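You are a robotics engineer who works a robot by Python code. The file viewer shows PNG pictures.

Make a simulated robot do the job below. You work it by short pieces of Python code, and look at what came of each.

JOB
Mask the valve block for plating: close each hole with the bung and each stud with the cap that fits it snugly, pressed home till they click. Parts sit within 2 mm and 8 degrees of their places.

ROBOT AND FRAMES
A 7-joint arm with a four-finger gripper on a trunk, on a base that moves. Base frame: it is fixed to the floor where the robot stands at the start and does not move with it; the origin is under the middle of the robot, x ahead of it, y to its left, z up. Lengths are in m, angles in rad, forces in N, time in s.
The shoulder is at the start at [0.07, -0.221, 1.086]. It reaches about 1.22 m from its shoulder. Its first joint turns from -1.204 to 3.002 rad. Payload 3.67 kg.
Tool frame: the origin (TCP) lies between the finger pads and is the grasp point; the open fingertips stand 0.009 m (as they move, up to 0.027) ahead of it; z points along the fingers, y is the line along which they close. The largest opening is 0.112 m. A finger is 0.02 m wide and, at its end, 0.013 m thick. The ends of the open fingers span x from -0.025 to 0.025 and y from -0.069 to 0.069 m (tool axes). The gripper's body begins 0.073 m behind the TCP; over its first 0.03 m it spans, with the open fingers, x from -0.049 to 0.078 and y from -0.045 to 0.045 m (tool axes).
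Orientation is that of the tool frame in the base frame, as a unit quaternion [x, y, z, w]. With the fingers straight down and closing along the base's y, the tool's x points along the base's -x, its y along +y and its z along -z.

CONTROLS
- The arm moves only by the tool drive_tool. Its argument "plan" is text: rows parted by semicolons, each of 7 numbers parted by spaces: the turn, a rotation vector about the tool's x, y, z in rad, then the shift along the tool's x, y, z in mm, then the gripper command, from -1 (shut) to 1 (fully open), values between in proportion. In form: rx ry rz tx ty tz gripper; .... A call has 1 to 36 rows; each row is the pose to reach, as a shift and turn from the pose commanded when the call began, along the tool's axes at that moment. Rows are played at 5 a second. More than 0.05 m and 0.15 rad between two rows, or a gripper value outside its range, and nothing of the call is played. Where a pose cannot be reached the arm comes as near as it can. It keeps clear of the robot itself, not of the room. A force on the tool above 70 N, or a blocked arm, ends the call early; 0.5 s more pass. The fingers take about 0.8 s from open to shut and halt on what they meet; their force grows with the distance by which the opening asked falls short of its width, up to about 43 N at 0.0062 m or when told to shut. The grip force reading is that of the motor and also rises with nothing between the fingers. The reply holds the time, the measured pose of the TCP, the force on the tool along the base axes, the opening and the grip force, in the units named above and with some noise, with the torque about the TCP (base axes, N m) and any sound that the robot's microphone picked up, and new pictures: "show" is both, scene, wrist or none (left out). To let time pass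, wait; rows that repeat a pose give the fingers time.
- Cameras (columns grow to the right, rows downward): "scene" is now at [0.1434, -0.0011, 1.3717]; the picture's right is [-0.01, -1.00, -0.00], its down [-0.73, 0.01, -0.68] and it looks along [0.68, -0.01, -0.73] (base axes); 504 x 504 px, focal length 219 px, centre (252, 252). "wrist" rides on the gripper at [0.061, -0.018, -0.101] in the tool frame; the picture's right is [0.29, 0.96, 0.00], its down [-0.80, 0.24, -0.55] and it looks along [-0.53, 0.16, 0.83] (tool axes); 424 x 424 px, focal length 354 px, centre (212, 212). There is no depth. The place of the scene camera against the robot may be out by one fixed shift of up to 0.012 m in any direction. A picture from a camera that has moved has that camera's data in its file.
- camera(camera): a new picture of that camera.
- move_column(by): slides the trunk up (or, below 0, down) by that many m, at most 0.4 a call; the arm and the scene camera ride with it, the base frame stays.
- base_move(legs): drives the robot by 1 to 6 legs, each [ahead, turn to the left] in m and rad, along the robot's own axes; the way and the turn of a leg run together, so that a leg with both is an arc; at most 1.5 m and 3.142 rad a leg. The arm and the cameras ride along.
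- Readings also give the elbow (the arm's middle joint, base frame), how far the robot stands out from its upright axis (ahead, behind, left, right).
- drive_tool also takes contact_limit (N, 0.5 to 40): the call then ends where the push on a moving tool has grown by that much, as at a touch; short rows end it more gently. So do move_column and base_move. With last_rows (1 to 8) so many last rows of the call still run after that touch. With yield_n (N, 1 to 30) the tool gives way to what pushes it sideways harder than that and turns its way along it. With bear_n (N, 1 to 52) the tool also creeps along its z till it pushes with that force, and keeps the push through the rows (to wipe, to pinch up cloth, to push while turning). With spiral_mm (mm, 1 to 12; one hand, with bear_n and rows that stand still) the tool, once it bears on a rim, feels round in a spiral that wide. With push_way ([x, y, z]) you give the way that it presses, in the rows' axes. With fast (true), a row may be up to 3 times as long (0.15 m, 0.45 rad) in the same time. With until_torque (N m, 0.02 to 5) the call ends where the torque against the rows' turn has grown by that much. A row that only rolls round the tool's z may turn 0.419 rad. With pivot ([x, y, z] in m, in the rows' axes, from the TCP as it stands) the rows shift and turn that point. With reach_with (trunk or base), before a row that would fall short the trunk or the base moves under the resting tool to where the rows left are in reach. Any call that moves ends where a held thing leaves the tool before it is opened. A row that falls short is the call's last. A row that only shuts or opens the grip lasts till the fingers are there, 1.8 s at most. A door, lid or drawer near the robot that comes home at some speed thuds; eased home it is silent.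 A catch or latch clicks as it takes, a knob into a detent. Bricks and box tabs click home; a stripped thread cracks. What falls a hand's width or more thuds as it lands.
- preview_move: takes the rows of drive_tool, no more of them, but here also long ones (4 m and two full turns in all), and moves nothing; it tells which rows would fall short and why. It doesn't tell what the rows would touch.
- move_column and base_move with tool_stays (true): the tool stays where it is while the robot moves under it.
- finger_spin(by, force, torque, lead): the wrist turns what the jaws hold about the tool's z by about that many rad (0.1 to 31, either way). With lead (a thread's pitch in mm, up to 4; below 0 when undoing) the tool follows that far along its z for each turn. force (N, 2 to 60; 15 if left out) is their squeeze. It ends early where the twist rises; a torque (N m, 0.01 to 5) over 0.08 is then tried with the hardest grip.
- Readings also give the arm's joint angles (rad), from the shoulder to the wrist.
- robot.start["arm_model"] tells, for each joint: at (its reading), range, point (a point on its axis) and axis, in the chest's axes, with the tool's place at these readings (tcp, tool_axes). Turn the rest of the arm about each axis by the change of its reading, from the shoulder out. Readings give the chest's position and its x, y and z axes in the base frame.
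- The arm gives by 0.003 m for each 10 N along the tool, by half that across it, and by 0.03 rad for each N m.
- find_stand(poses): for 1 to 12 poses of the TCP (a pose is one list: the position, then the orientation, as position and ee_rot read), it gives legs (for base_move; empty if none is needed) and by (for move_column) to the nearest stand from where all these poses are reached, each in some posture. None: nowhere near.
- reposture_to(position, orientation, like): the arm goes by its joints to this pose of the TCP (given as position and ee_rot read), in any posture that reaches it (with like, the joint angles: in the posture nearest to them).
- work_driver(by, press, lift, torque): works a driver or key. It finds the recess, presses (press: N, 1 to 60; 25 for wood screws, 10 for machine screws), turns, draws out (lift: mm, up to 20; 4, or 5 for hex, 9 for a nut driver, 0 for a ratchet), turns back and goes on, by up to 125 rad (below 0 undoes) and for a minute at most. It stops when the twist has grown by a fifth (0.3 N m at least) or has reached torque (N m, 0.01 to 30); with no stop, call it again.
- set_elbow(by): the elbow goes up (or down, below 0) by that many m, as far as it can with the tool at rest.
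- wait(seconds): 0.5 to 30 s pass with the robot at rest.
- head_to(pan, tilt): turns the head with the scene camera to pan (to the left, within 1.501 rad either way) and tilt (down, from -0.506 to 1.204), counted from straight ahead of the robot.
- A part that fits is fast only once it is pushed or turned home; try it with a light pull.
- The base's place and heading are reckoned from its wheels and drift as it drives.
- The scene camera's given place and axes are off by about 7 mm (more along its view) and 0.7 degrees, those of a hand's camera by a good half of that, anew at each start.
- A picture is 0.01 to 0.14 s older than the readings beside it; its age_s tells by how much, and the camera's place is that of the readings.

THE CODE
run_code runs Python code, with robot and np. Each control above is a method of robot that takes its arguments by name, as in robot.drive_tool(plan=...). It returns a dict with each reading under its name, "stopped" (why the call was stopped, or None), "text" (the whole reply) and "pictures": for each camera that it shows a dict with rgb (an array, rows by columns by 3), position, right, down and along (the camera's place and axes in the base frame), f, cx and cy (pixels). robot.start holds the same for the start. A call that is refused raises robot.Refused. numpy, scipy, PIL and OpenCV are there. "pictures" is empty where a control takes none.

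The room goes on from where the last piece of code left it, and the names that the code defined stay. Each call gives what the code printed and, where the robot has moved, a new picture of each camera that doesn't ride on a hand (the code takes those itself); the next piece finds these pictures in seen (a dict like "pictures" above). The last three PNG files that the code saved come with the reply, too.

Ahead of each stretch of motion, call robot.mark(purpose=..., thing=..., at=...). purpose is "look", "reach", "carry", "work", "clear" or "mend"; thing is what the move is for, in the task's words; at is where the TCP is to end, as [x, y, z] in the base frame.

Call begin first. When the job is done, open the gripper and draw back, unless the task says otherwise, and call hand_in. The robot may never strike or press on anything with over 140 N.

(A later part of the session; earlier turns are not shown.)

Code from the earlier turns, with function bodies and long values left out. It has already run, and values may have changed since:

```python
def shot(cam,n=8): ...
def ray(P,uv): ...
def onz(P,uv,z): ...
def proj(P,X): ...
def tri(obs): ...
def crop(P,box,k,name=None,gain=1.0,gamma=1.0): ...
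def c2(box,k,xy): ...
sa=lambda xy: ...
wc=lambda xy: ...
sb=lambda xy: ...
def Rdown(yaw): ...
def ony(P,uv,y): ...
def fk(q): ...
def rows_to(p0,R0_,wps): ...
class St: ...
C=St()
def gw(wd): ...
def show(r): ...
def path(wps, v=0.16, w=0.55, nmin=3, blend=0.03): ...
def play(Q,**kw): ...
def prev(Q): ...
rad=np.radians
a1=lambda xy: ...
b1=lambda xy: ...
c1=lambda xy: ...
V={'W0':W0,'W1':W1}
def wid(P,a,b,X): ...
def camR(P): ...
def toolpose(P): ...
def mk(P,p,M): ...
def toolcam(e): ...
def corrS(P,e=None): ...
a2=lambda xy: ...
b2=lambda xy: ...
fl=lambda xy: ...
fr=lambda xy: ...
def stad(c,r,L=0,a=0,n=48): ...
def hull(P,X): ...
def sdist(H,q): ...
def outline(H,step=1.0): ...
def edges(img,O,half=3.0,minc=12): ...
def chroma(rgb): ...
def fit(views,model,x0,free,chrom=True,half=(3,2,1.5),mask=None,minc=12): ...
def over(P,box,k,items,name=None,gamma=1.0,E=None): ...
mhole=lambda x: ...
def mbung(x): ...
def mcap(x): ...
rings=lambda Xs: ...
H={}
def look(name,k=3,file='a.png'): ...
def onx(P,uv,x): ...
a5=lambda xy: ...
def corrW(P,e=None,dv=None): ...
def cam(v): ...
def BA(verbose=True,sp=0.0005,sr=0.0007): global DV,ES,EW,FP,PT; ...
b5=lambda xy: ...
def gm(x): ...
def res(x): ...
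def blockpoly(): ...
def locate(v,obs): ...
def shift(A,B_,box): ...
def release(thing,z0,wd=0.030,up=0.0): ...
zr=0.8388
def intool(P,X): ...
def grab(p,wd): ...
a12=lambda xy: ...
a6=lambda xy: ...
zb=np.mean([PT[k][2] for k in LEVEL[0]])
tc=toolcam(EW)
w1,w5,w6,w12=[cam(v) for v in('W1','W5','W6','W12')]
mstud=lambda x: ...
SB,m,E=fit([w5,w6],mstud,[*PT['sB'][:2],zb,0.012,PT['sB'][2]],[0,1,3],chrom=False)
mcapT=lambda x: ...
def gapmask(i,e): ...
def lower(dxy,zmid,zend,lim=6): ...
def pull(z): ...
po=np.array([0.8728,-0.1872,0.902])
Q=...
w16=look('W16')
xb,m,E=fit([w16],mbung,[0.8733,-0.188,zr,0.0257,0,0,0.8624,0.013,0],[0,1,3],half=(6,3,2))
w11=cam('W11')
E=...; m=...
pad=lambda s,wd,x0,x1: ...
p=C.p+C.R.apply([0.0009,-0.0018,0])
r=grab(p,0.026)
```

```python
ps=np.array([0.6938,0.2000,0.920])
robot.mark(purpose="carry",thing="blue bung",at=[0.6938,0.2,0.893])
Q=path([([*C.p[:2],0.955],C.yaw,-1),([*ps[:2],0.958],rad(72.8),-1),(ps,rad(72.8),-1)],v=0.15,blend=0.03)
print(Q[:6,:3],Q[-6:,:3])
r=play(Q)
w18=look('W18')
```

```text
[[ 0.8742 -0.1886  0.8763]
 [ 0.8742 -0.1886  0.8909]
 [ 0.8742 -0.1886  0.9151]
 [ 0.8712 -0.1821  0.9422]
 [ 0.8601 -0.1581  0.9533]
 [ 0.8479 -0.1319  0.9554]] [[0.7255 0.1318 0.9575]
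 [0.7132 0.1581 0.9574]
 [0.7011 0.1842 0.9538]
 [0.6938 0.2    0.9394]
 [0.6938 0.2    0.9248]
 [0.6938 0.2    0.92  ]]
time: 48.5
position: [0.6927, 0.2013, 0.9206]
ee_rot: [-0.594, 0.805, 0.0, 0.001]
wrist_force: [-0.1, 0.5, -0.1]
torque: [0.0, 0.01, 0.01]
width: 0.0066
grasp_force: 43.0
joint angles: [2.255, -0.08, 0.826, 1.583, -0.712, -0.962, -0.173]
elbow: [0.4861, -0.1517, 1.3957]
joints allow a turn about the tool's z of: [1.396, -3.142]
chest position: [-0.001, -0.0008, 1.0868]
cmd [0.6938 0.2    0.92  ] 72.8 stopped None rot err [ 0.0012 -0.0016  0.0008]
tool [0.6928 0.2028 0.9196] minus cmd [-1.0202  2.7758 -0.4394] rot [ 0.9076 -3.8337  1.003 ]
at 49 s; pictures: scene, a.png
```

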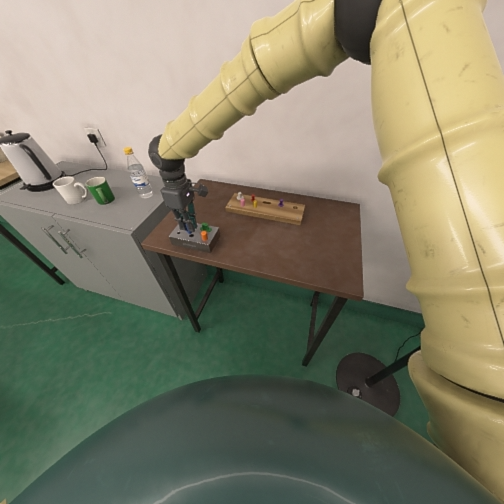

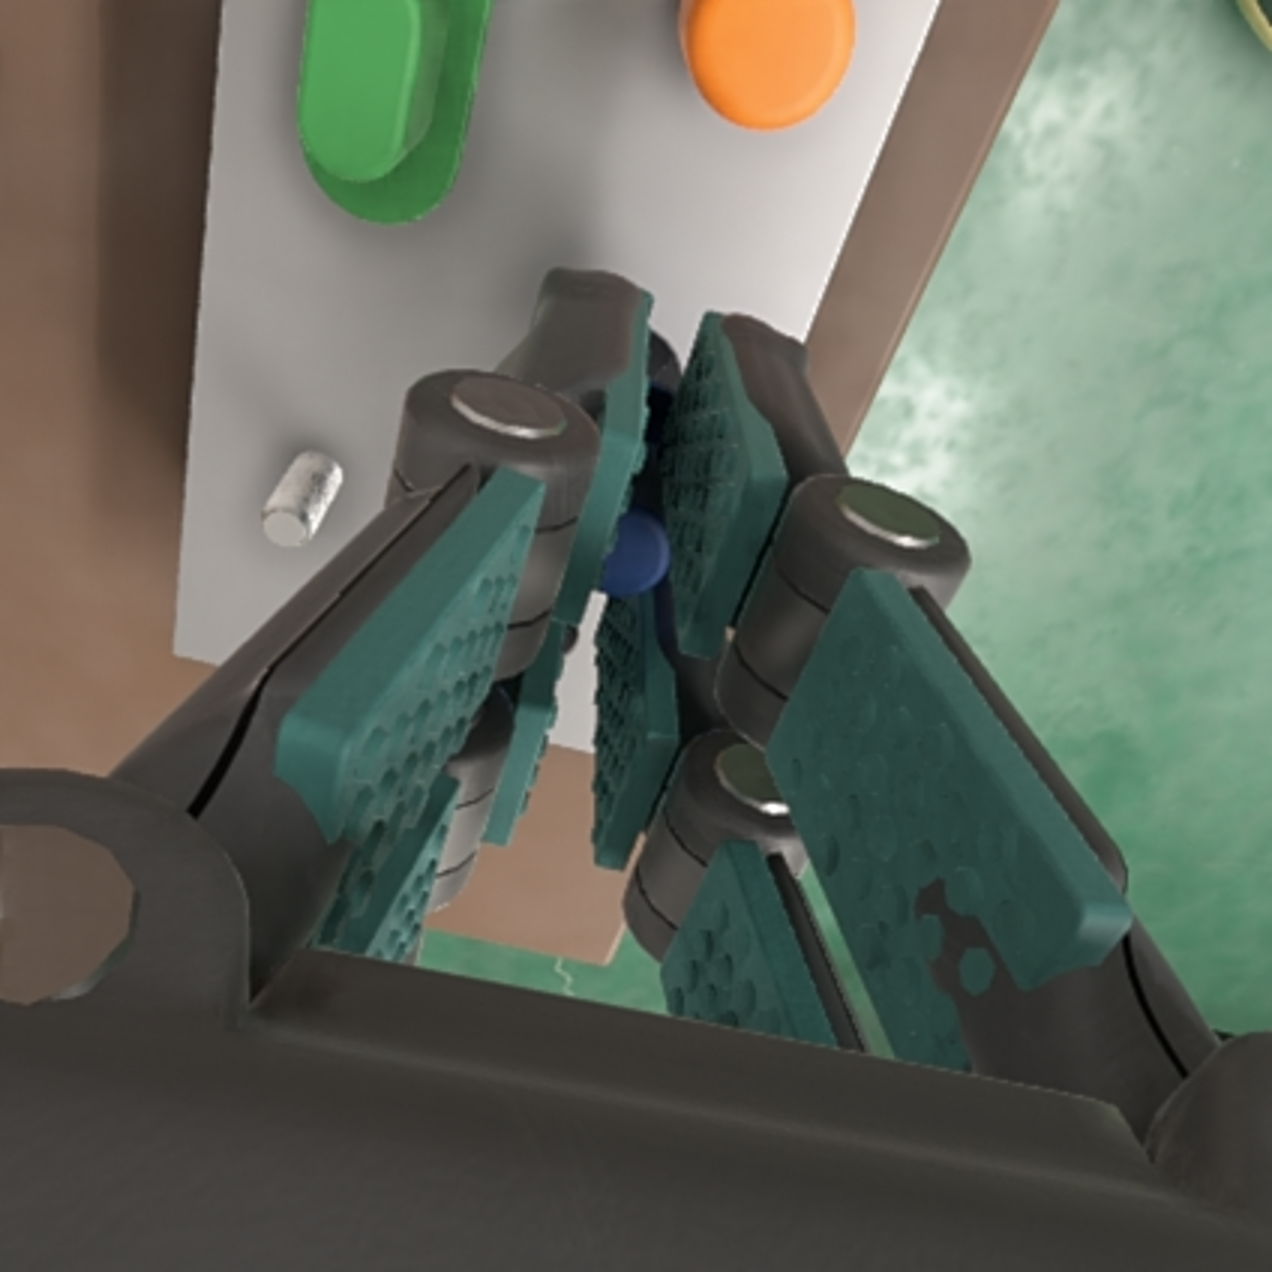

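```python
w13=locate('W13',[('FR',np.array((129,131))/3),('NR',np.array((842,353))/3),('hs',np.array((459,937))/3)])
for k in('hs','hb'):
    H[k][2]=zb-.0003;H[k][:2]=PT[k][:2]
    H[k],m,E=fit([w1],mhole,H[k],[0,1,3],chrom=False);print(k,H[k][:4]*1000,m)
    x,m,E=fit([w13],mhole,H[k],[0,1,3],chrom=False,mask=(lambda i,e:e[:,0]>174-(e[:,1]-232)*.3) if k=='hb' else None);print(k,x[:4]*1000,m)
print('stud in tool when capped',intool(w13,PT['sB']))
w18=locate('W18',[('FL',np.array((173.5,654))/3),('sS',np.array((283.5,528.5))/3)])
print('hole in tool',intool(w18,H['hb'][:3]))
SS,m,E=fit([w18],mstud,[*PT['sS'][:2],zb,0.008,PT['sS'][2]],[0,1,3],chrom=False);print('sS',SS*1000,m)
over(w18,(40,0,330,260),5,[blockpoly(),mhole(H['hb'])[0],mhole(H['hs'])[0]]+rings(mstud(SS))+rings(mcap([*PT['sB'][:2],zb,.0184,zb+.0277])),'a.png')
tc['rgb']=w18['rgb']
over(tc,(185,95,245,225),10,[stad([0,0,.009],.0062),stad([0,0,.030],.0127),(mhole(H['hb'])[0]-w18['tp'])@w18['tR']],'b.png',gamma=0.55)
```

```text
dv [-1.1055  0.9296  0.3555 -0.236  -0.0927  0.9632] [-1.2  1.7  0.8 -1.1  1.4 -0.6]
hs [707.4705 248.2038 859.0188  11.3432] 0.0903191544072115
hs [707.6039 248.549  859.0188  11.5344] 0.10356158870365562
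hb [692.6804 200.2884 859.0188  17.5641] 0.09570111839093443
hb [692.5949 200.7168 859.0188  17.9635] 0.05675440576129631
stud in tool when capped [ 0.0216  0.2272 13.753 ]
dv [-0.1636 -1.0276 -0.0357  0.0884 -0.146  -0.1195] [-1.2  1.2  1.  -1.4]
hole in tool [ 1.5046 -0.2795 60.5044]
sS [743.8125 216.1832 859.3188   8.1033 879.9994] 0.19576581230106171
at 49 s; pictures: a.png, b.png
```

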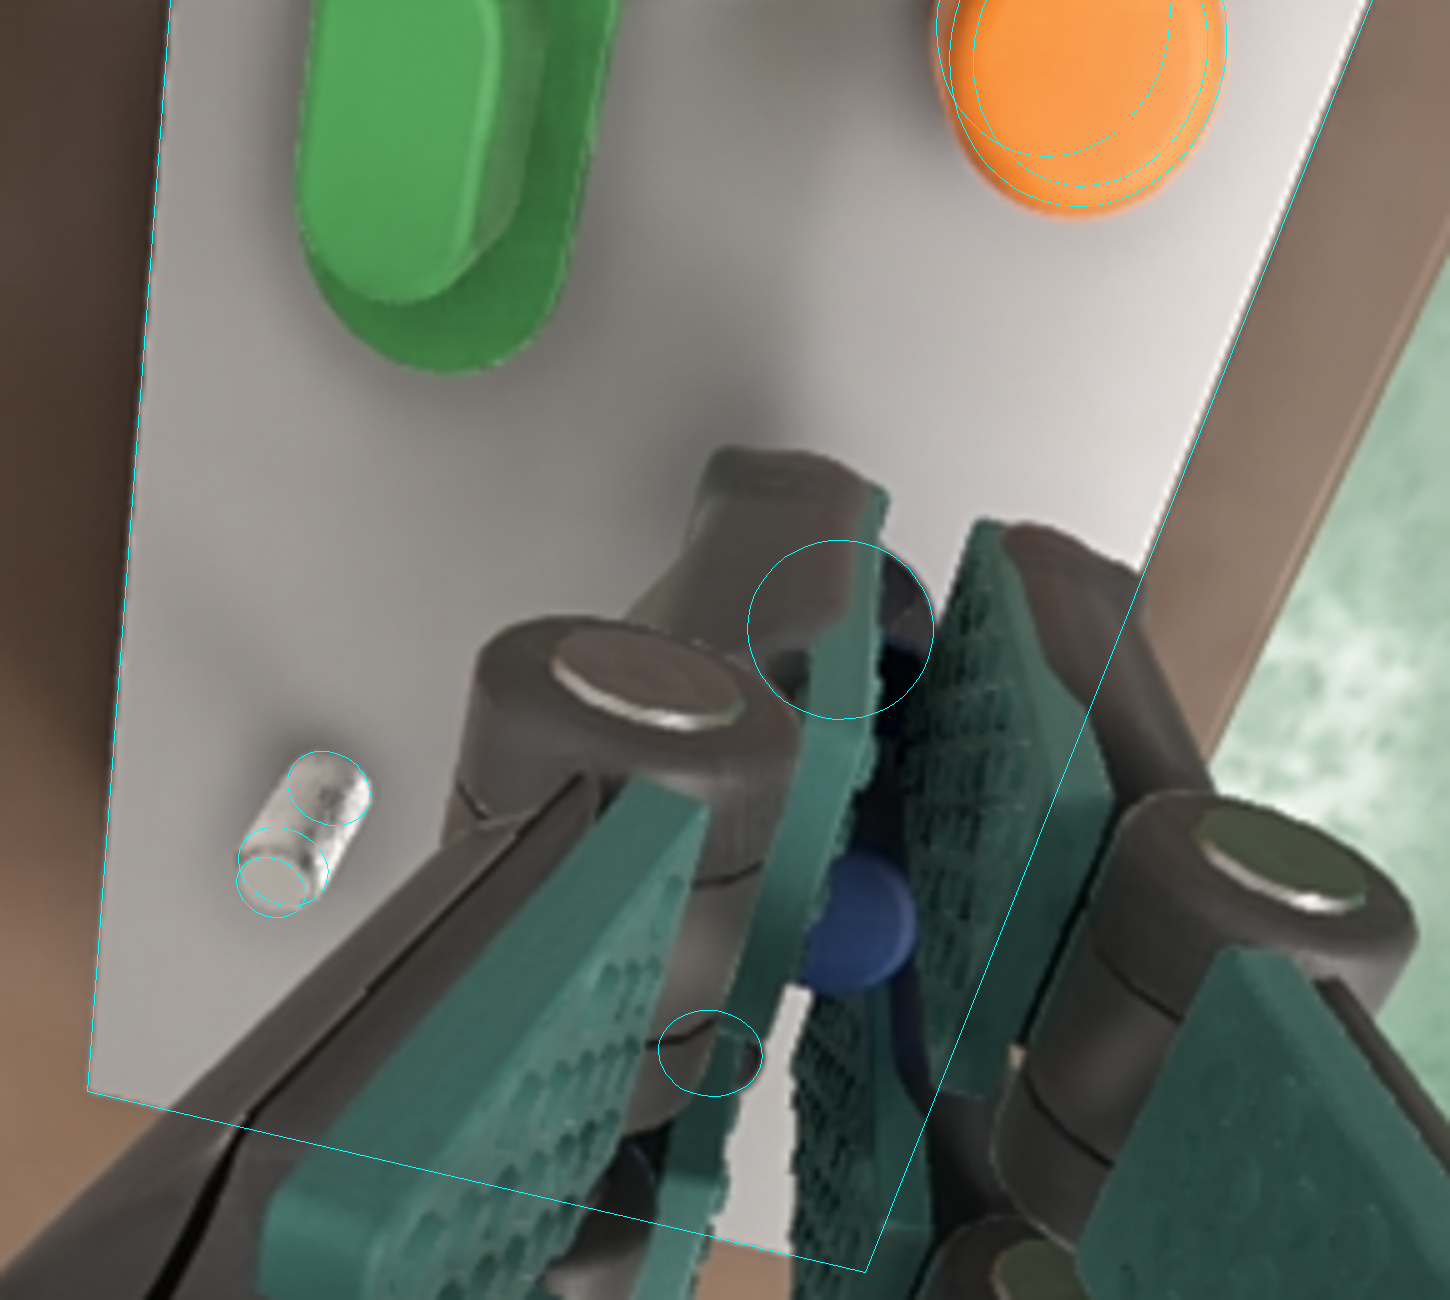

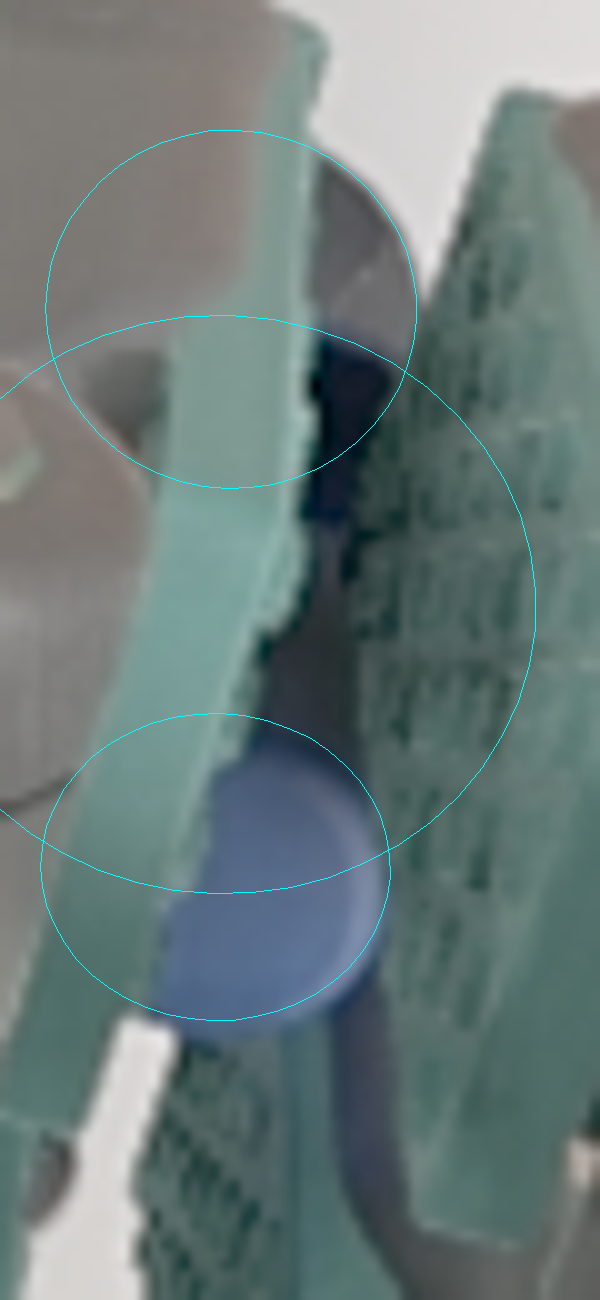

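```python
r=lower((1.7,-0.2),0.914,0.891)
w19=look('W19')
```

```text
time: 51.1
position: [0.694, 0.2004, 0.897]
ee_rot: [-0.594, 0.805, 0.0, 0.001]
wrist_force: [0.4, 0.0, -1.0]
torque: [0.03, 0.02, 0.0]
width: 0.0066
grasp_force: 42.9
joint angles: [2.231, -0.086, 0.813, 1.59, -0.733, -0.934, -0.159]
elbow: [0.4914, -0.149, 1.3807]
joints allow a turn about the tool's z of: [1.396, -3.142]
chest position: [-0.0009, -0.0008, 1.0864]
stopped in row 10: the force on the tool changed by as much as was asked; the commanded pose now lies on the row's line, as far along as the tool got
cmd [0.6935 0.1983 0.891 ] 72.8 stopped stopped in row 10: the force on the tool changed by as much as was asked; the commanded pose now lies on the row's line, as far along as the tool got rot err [ 0.0012 -0.0016  0.0008]
tool [0.6944 0.1988 0.8971] minus cmd [0.9471 0.5326 0.106 ] rot [ 1.6312 -3.1255  2.1434]
at 51 s; pictures: scene, a.png
```

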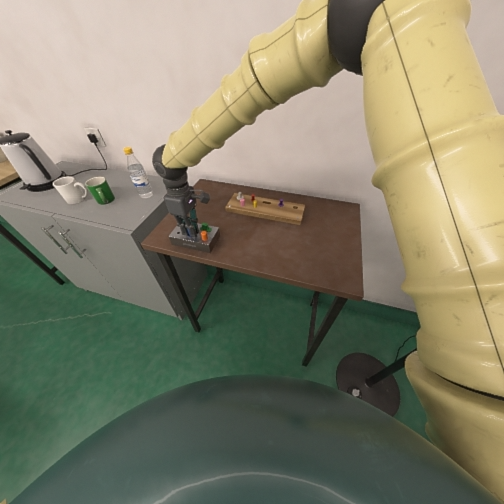

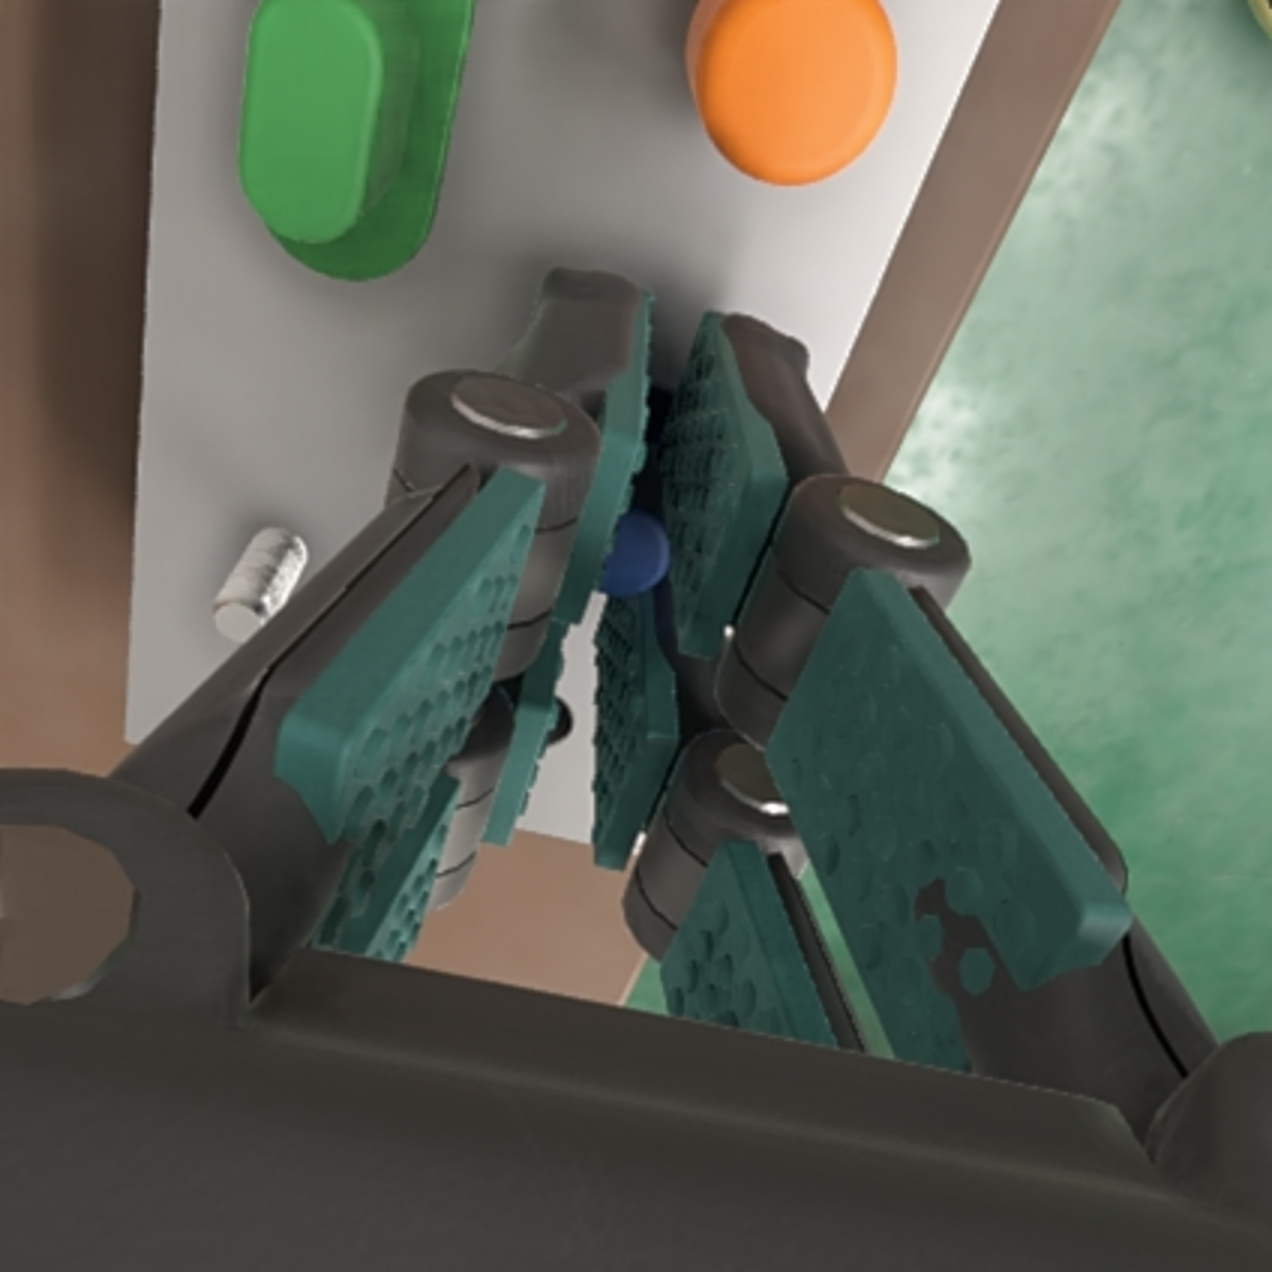

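```python
robot.mark(purpose="work",thing="blue bung",at=[float(C.p[0]),float(C.p[1]),0.8925])
r=play(path([([*C.p[:2],0.881],C.yaw,-1)],v=0.015),contact_limit=32)
w20=look('W20',file=None)
if 'snap' in r['text'] and not r['stopped']:
    F=r['wrist_force'][2]
    r=pull(C.p[2]+(F+6)/2200)
    w21=look('W21');print(shift(w20,w21,(68,172,100,200)),shift(w20,w21,(225,20,305,68)),shift(w20,w21,(200,172,224,200)))
```

```text
time: 53.0
position: [0.6932, 0.2005, 0.893]
ee_rot: [-0.593, 0.805, -0.001, 0.002]
wrist_force: [-1.8, -0.1, 22.1]
torque: [-0.05, 0.06, 0.04]
width: 0.0066
grasp_force: 42.4
joint angles: [2.225, -0.091, 0.806, 1.588, -0.735, -0.925, -0.157]
elbow: [0.4945, -0.1495, 1.3844]
joints allow a turn about the tool's z of: [1.396, -3.142]
chest position: [-0.0008, 0.0, 1.0857]
heard: snap
cmd [0.6935 0.1983 0.881 ] 72.8 stopped None rot err [ 0.0008 -0.0044 -0.0008]
tool [0.6934 0.1998 0.8915] minus cmd [-0.0884  1.4856 10.4796] rot [ 1.1788 -5.3841  0.0042]
time: 54.5
position: [0.6934, 0.2006, 0.8931]
ee_rot: [-0.595, 0.804, 0.0, 0.0]
wrist_force: [-0.9, 0.0, -7.1]
mean force: [-0.48, 0.74, -7.06]
torque: [0.03, 0.01, -0.02]
width: 0.0066
grasp_force: 42.7
joint angles: [2.229, -0.091, 0.806, 1.592, -0.73, -0.927, -0.161]
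elbow: [0.4938, -0.1472, 1.3807]
joints allow a turn about the tool's z of: [1.396, -3.142]
chest position: [0.0009, -0.0005, 1.0846]
cmd [0.6935 0.1983 0.8938] 72.8 stopped None rot err [0.     0.     0.0036]
tool [0.6922 0.1997 0.8927] minus cmd [-1.2659  1.4112 -1.082 ] rot [ 1.4206 -0.2324  2.4725]
[-0.0956 -0.0634] [ 0.3158 -0.4242] [-0.0445  0.0523]
at 55 s; pictures: scene, a.png
```

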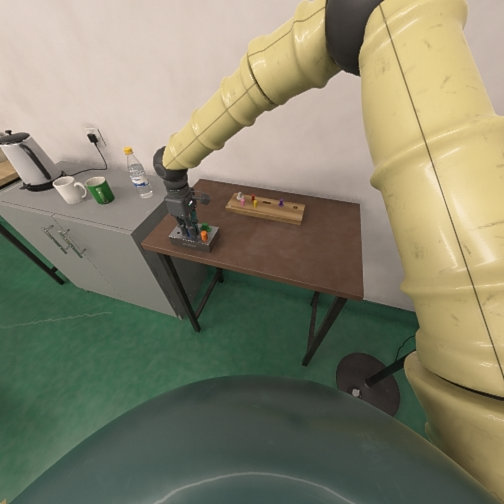

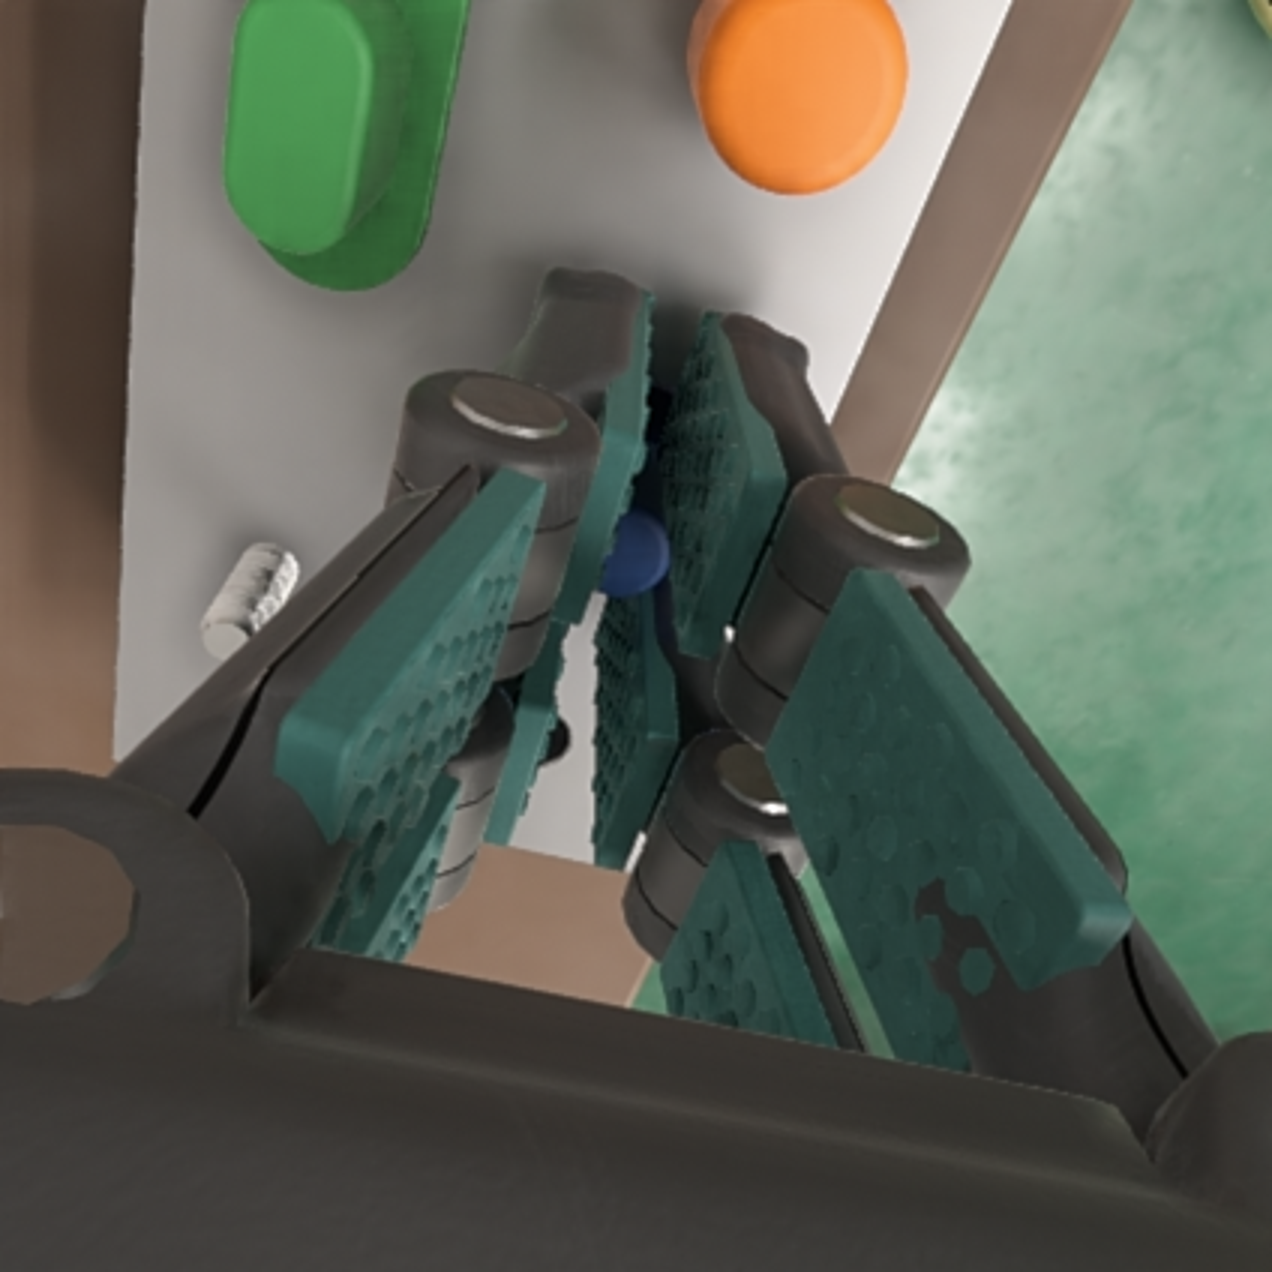

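```python
r=release("blue bung",0.892,wd=0.026)
assert r['width']>0.022
C.p[2]+=0.001
po=np.array([0.9288,-0.0172,0.902])
robot.mark(purpose="reach",thing="red bung",at=[0.9288,-0.0172,0.8715])
Q=path([([*C.p[:2],0.945],C.yaw,gw(.026)),([*po[:2],0.932],rad(72.5),gw(.032)),(po,rad(72.5),gw(.032))],v=0.16,blend=0.02)
print(Q[:6,:3],Q[-6:,:3])
r=play(Q)
w22=look('W22')
xr,m,E=fit([w22],mbung,[0.9281,-0.0171,zr,0.019,0,0,0.8626,0.0126,0],[0,1,3],half=(6,3,2));print(xr*1000,m,intool(w22,[*xr[:2],0.852]))
over(w22,(150,70,270,190),10,rings(mbung(xr)),'b.png',E=E[0],gamma=0.8)
```

```text
time: 55.9
position: [0.6936, 0.1991, 0.8922]
ee_rot: [-0.595, 0.804, 0.0, 0.0]
wrist_force: [-0.3, -0.1, 0.0]
torque: [0.0, 0.03, -0.01]
width: 0.026
grasp_force: 0.0
joint angles: [2.227, -0.091, 0.805, 1.593, -0.73, -0.925, -0.162]
elbow: [0.4958, -0.1517, 1.3822]
joints allow a turn about the tool's z of: [1.396, -3.142]
chest position: [0.0005, -0.0007, 1.0847]
cmd [0.6935 0.1983 0.892 ] 72.8 stopped None rot err [0.     0.     0.0036]
[[0.6935 0.1983 0.8983]
 [0.6935 0.1983 0.9143]
 [0.6989 0.1933 0.9382]
 [0.7218 0.1724 0.9434]
 [0.7453 0.1509 0.9421]
 [0.7688 0.1294 0.9408]] [[ 0.8627  0.0433  0.9357]
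 [ 0.8862  0.0218  0.9344]
 [ 0.9097  0.0003  0.9325]
 [ 0.9274 -0.0159  0.9229]
 [ 0.9288 -0.0172  0.9073]
 [ 0.9288 -0.0172  0.902 ]]
time: 59.4
position: [0.9296, -0.0162, 0.9011]
ee_rot: [-0.591, 0.807, 0.0, -0.001]
wrist_force: [0.4, -0.7, -0.2]
torque: [-0.02, -0.03, 0.02]
width: 0.0321
grasp_force: 0.0
joint angles: [2.021, 0.122, 0.724, 1.127, -0.764, -1.169, -0.634]
elbow: [0.5497, -0.2621, 1.2889]
joints allow a turn about the tool's z of: [4.189, -2.443]
chest position: [0.0007, -0.0008, 1.085]
cmd [ 0.9288 -0.0172  0.902 ] 72.5 stopped None rot err [-0.0012  0.0016 -0.0012]
tool [ 0.9286 -0.0168  0.9003] minus cmd [-0.1988  0.4475 -1.7094] rot [-3.2642  2.4212 -2.4549]
[928.7176 -18.1457 838.8     19.3821   0.       0.     862.6     12.6      0.    ] 0.14183901637753138 [ 1.1068 -0.5971 48.2945]
at 59 s; pictures: scene, a.png, b.png
```

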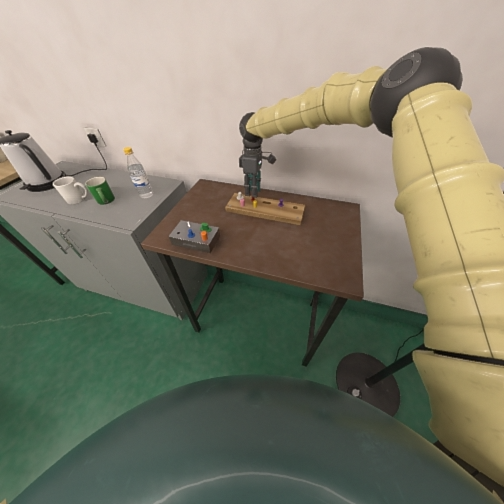

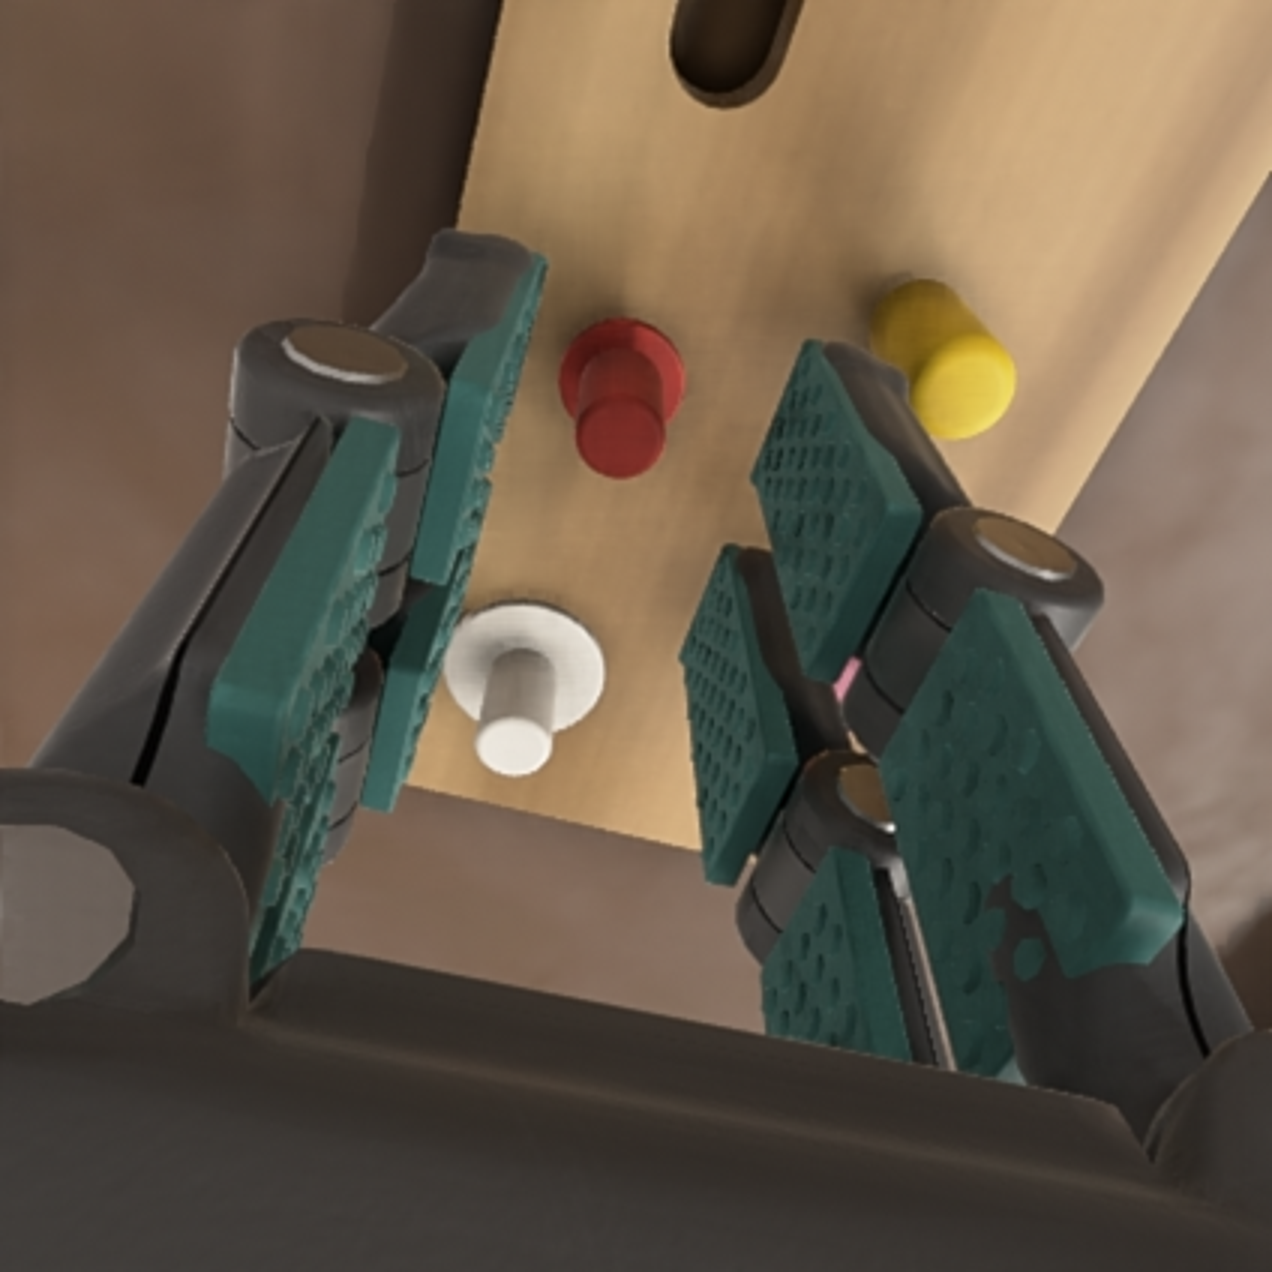

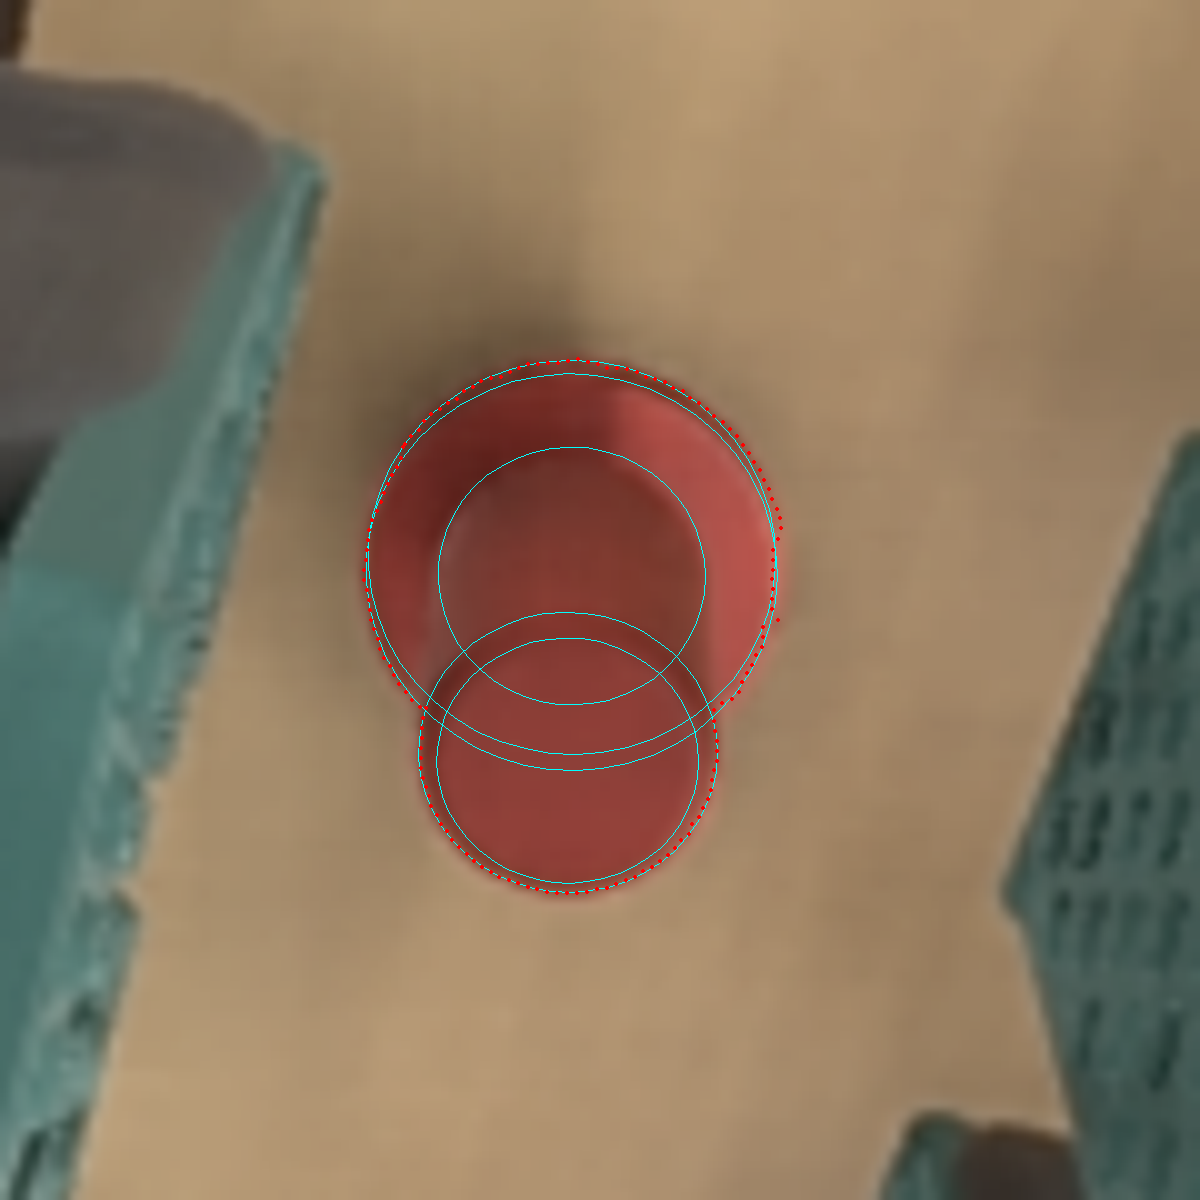

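```python
p=C.p+C.R.apply([0.0013,-0.0006,0]);p[2]=0.8723
r=grab(p,0.026)
w23=look('W23',file='b.png')
assert 0.005<r['width']<0.009 and np.linalg.norm(r['wrist_force'])<6
ps=np.array([0.7084,0.2464,0.9205])
robot.mark(purpose="carry",thing="red bung",at=[0.7084,0.2464,0.893])
Q=path([([*C.p[:2],0.955],C.yaw,-1),([*ps[:2],0.958],rad(72.8),-1),(ps,rad(72.8),-1)],v=0.15,blend=0.03)
r=play(Q)
w24=look('W24')
```

```text
time: 61.2
position: [0.9304, -0.019, 0.8718]
ee_rot: [-0.591, 0.807, 0.0, -0.002]
wrist_force: [-0.4, 0.5, -0.1]
torque: [0.01, 0.04, -0.03]
width: 0.0068
grasp_force: 43.0
joint angles: [1.991, 0.119, 0.709, 1.127, -0.77, -1.136, -0.635]
elbow: [0.5558, -0.2598, 1.2706]
joints allow a turn about the tool's z of: [4.189, -2.443]
chest position: [0.0006, -0.0008, 1.0849]
cmd [ 0.929  -0.0186  0.8723] 72.5 stopped None rot err [-0.0024  0.0032 -0.0012]
tool [ 0.9291 -0.0187  0.8717] minus cmd [ 0.1078 -0.0952 -0.5977] rot [ 0.06    1.8505 -1.3498]
time: 65.3
position: [0.7089, 0.2448, 0.9198]
ee_rot: [-0.594, 0.804, 0.0, -0.001]
wrist_force: [-0.1, 0.6, 0.1]
torque: [0.01, -0.01, -0.01]
width: 0.0068
grasp_force: 42.6
joint angles: [2.21, -0.148, 0.848, 1.461, -0.693, -1.012, -0.182]
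elbow: [0.4922, -0.1164, 1.3731]
joints allow a turn about the tool's z of: [1.222, -3.142]
chest position: [-0.0002, 0.0006, 1.0862]
cmd [0.7084 0.2464 0.9205] 72.8 stopped None rot err [-0.0012  0.0016  0.002 ]
tool [0.7082 0.2462 0.9187] minus cmd [-0.1896 -0.1939 -1.8236] rot [1.2011 0.4293 3.1827]
at 65 s; pictures: scene, b.png, a.png
```

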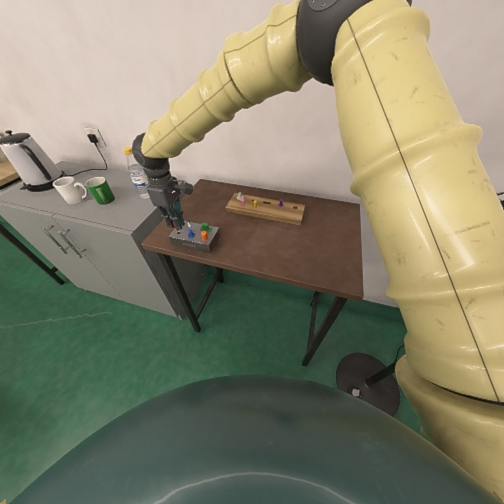

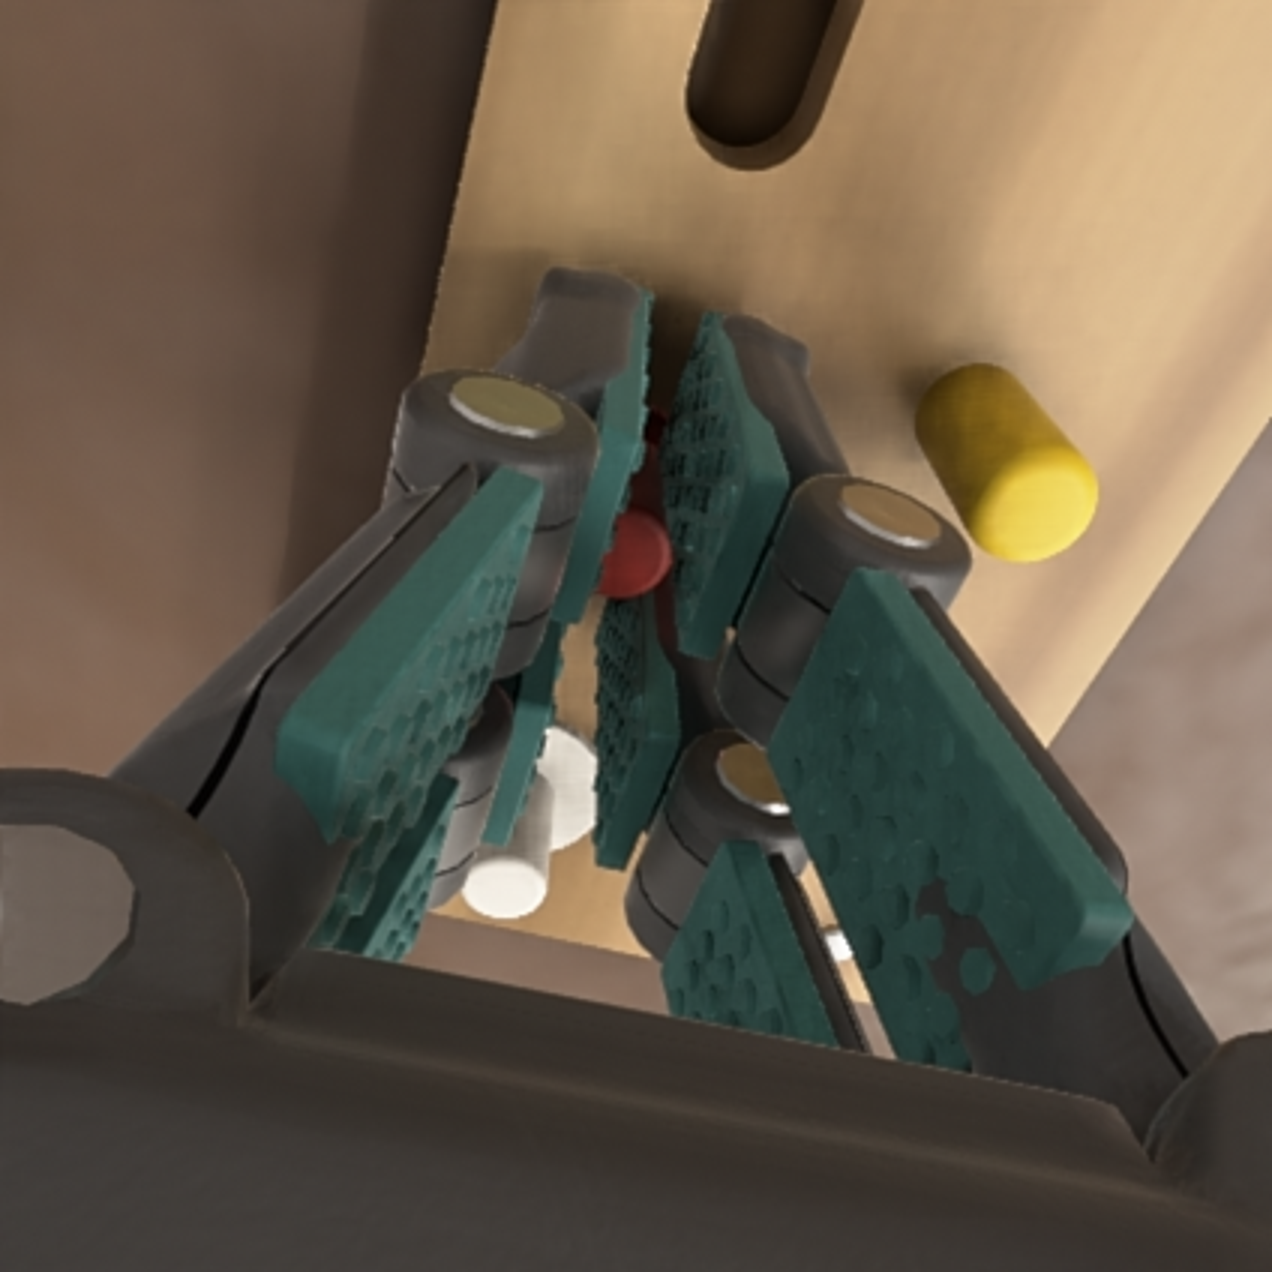

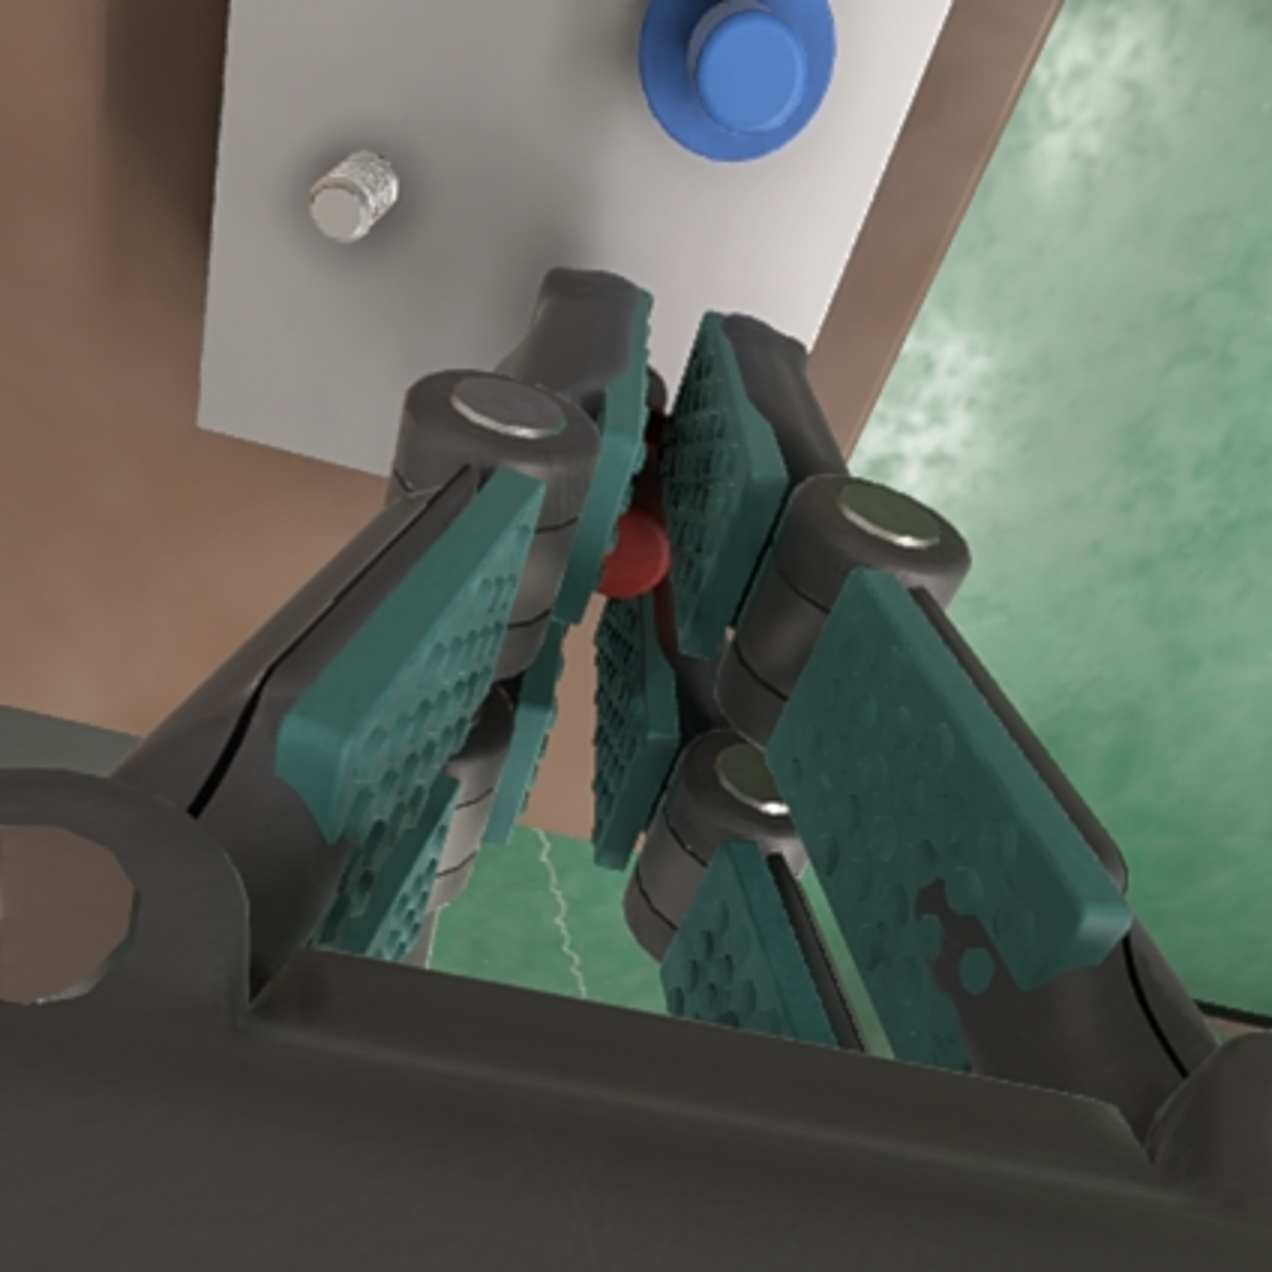

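```python
HB=np.array([0.69264,0.2005,zb]);HS=np.array([0.70754,0.2484,zb])
w24=locate('W24',[('FL',np.array((197,427))/3),('sS',np.array((337,214.5))/3),(HB+[0,0,0.0238],np.array((750,70.5))/3)])
print('hole in tool',intool(w24,HS))
w21=locate('W21',[('sS',np.array((224,641))/3),(np.array([*SB[:2],zb+.0277]),np.array((803,88))/3)]);print('blue seated',intool(w21,HB))
SS2,m,E=fit([w24],mstud,[*PT['sS'][:2],zb,0.008,PT['sS'][2]],[0,1,3],chrom=False);print('sS',SS2*1000,m)
over(w24,(50,0,330,220),5,[blockpoly(),stad(HS,.0057)]+rings(mstud(SS2))+rings(mbung([*HB,.0255,0,0,zb+.0238,.0126,0])),'a.png')
```

```text
dv [-0.148   0.8028  0.2473 -0.0654 -0.0285 -1.6975] [-2.  -0.1 -0.1 -6.2  1.5  6. ]
hole in tool [-1.1181  0.8659 59.6066]
dv [-0.1177  0.2647 -0.5427 -0.0982  0.0837 -0.4676] [-0.7 -1.2  0.5  0.8]
blue seated [-0.5992 -0.3708 32.8299]
sS [743.6911 216.0932 859.3188   8.0336 879.9994] 0.2934502075307961
at 65 s; pictures: a.png
```

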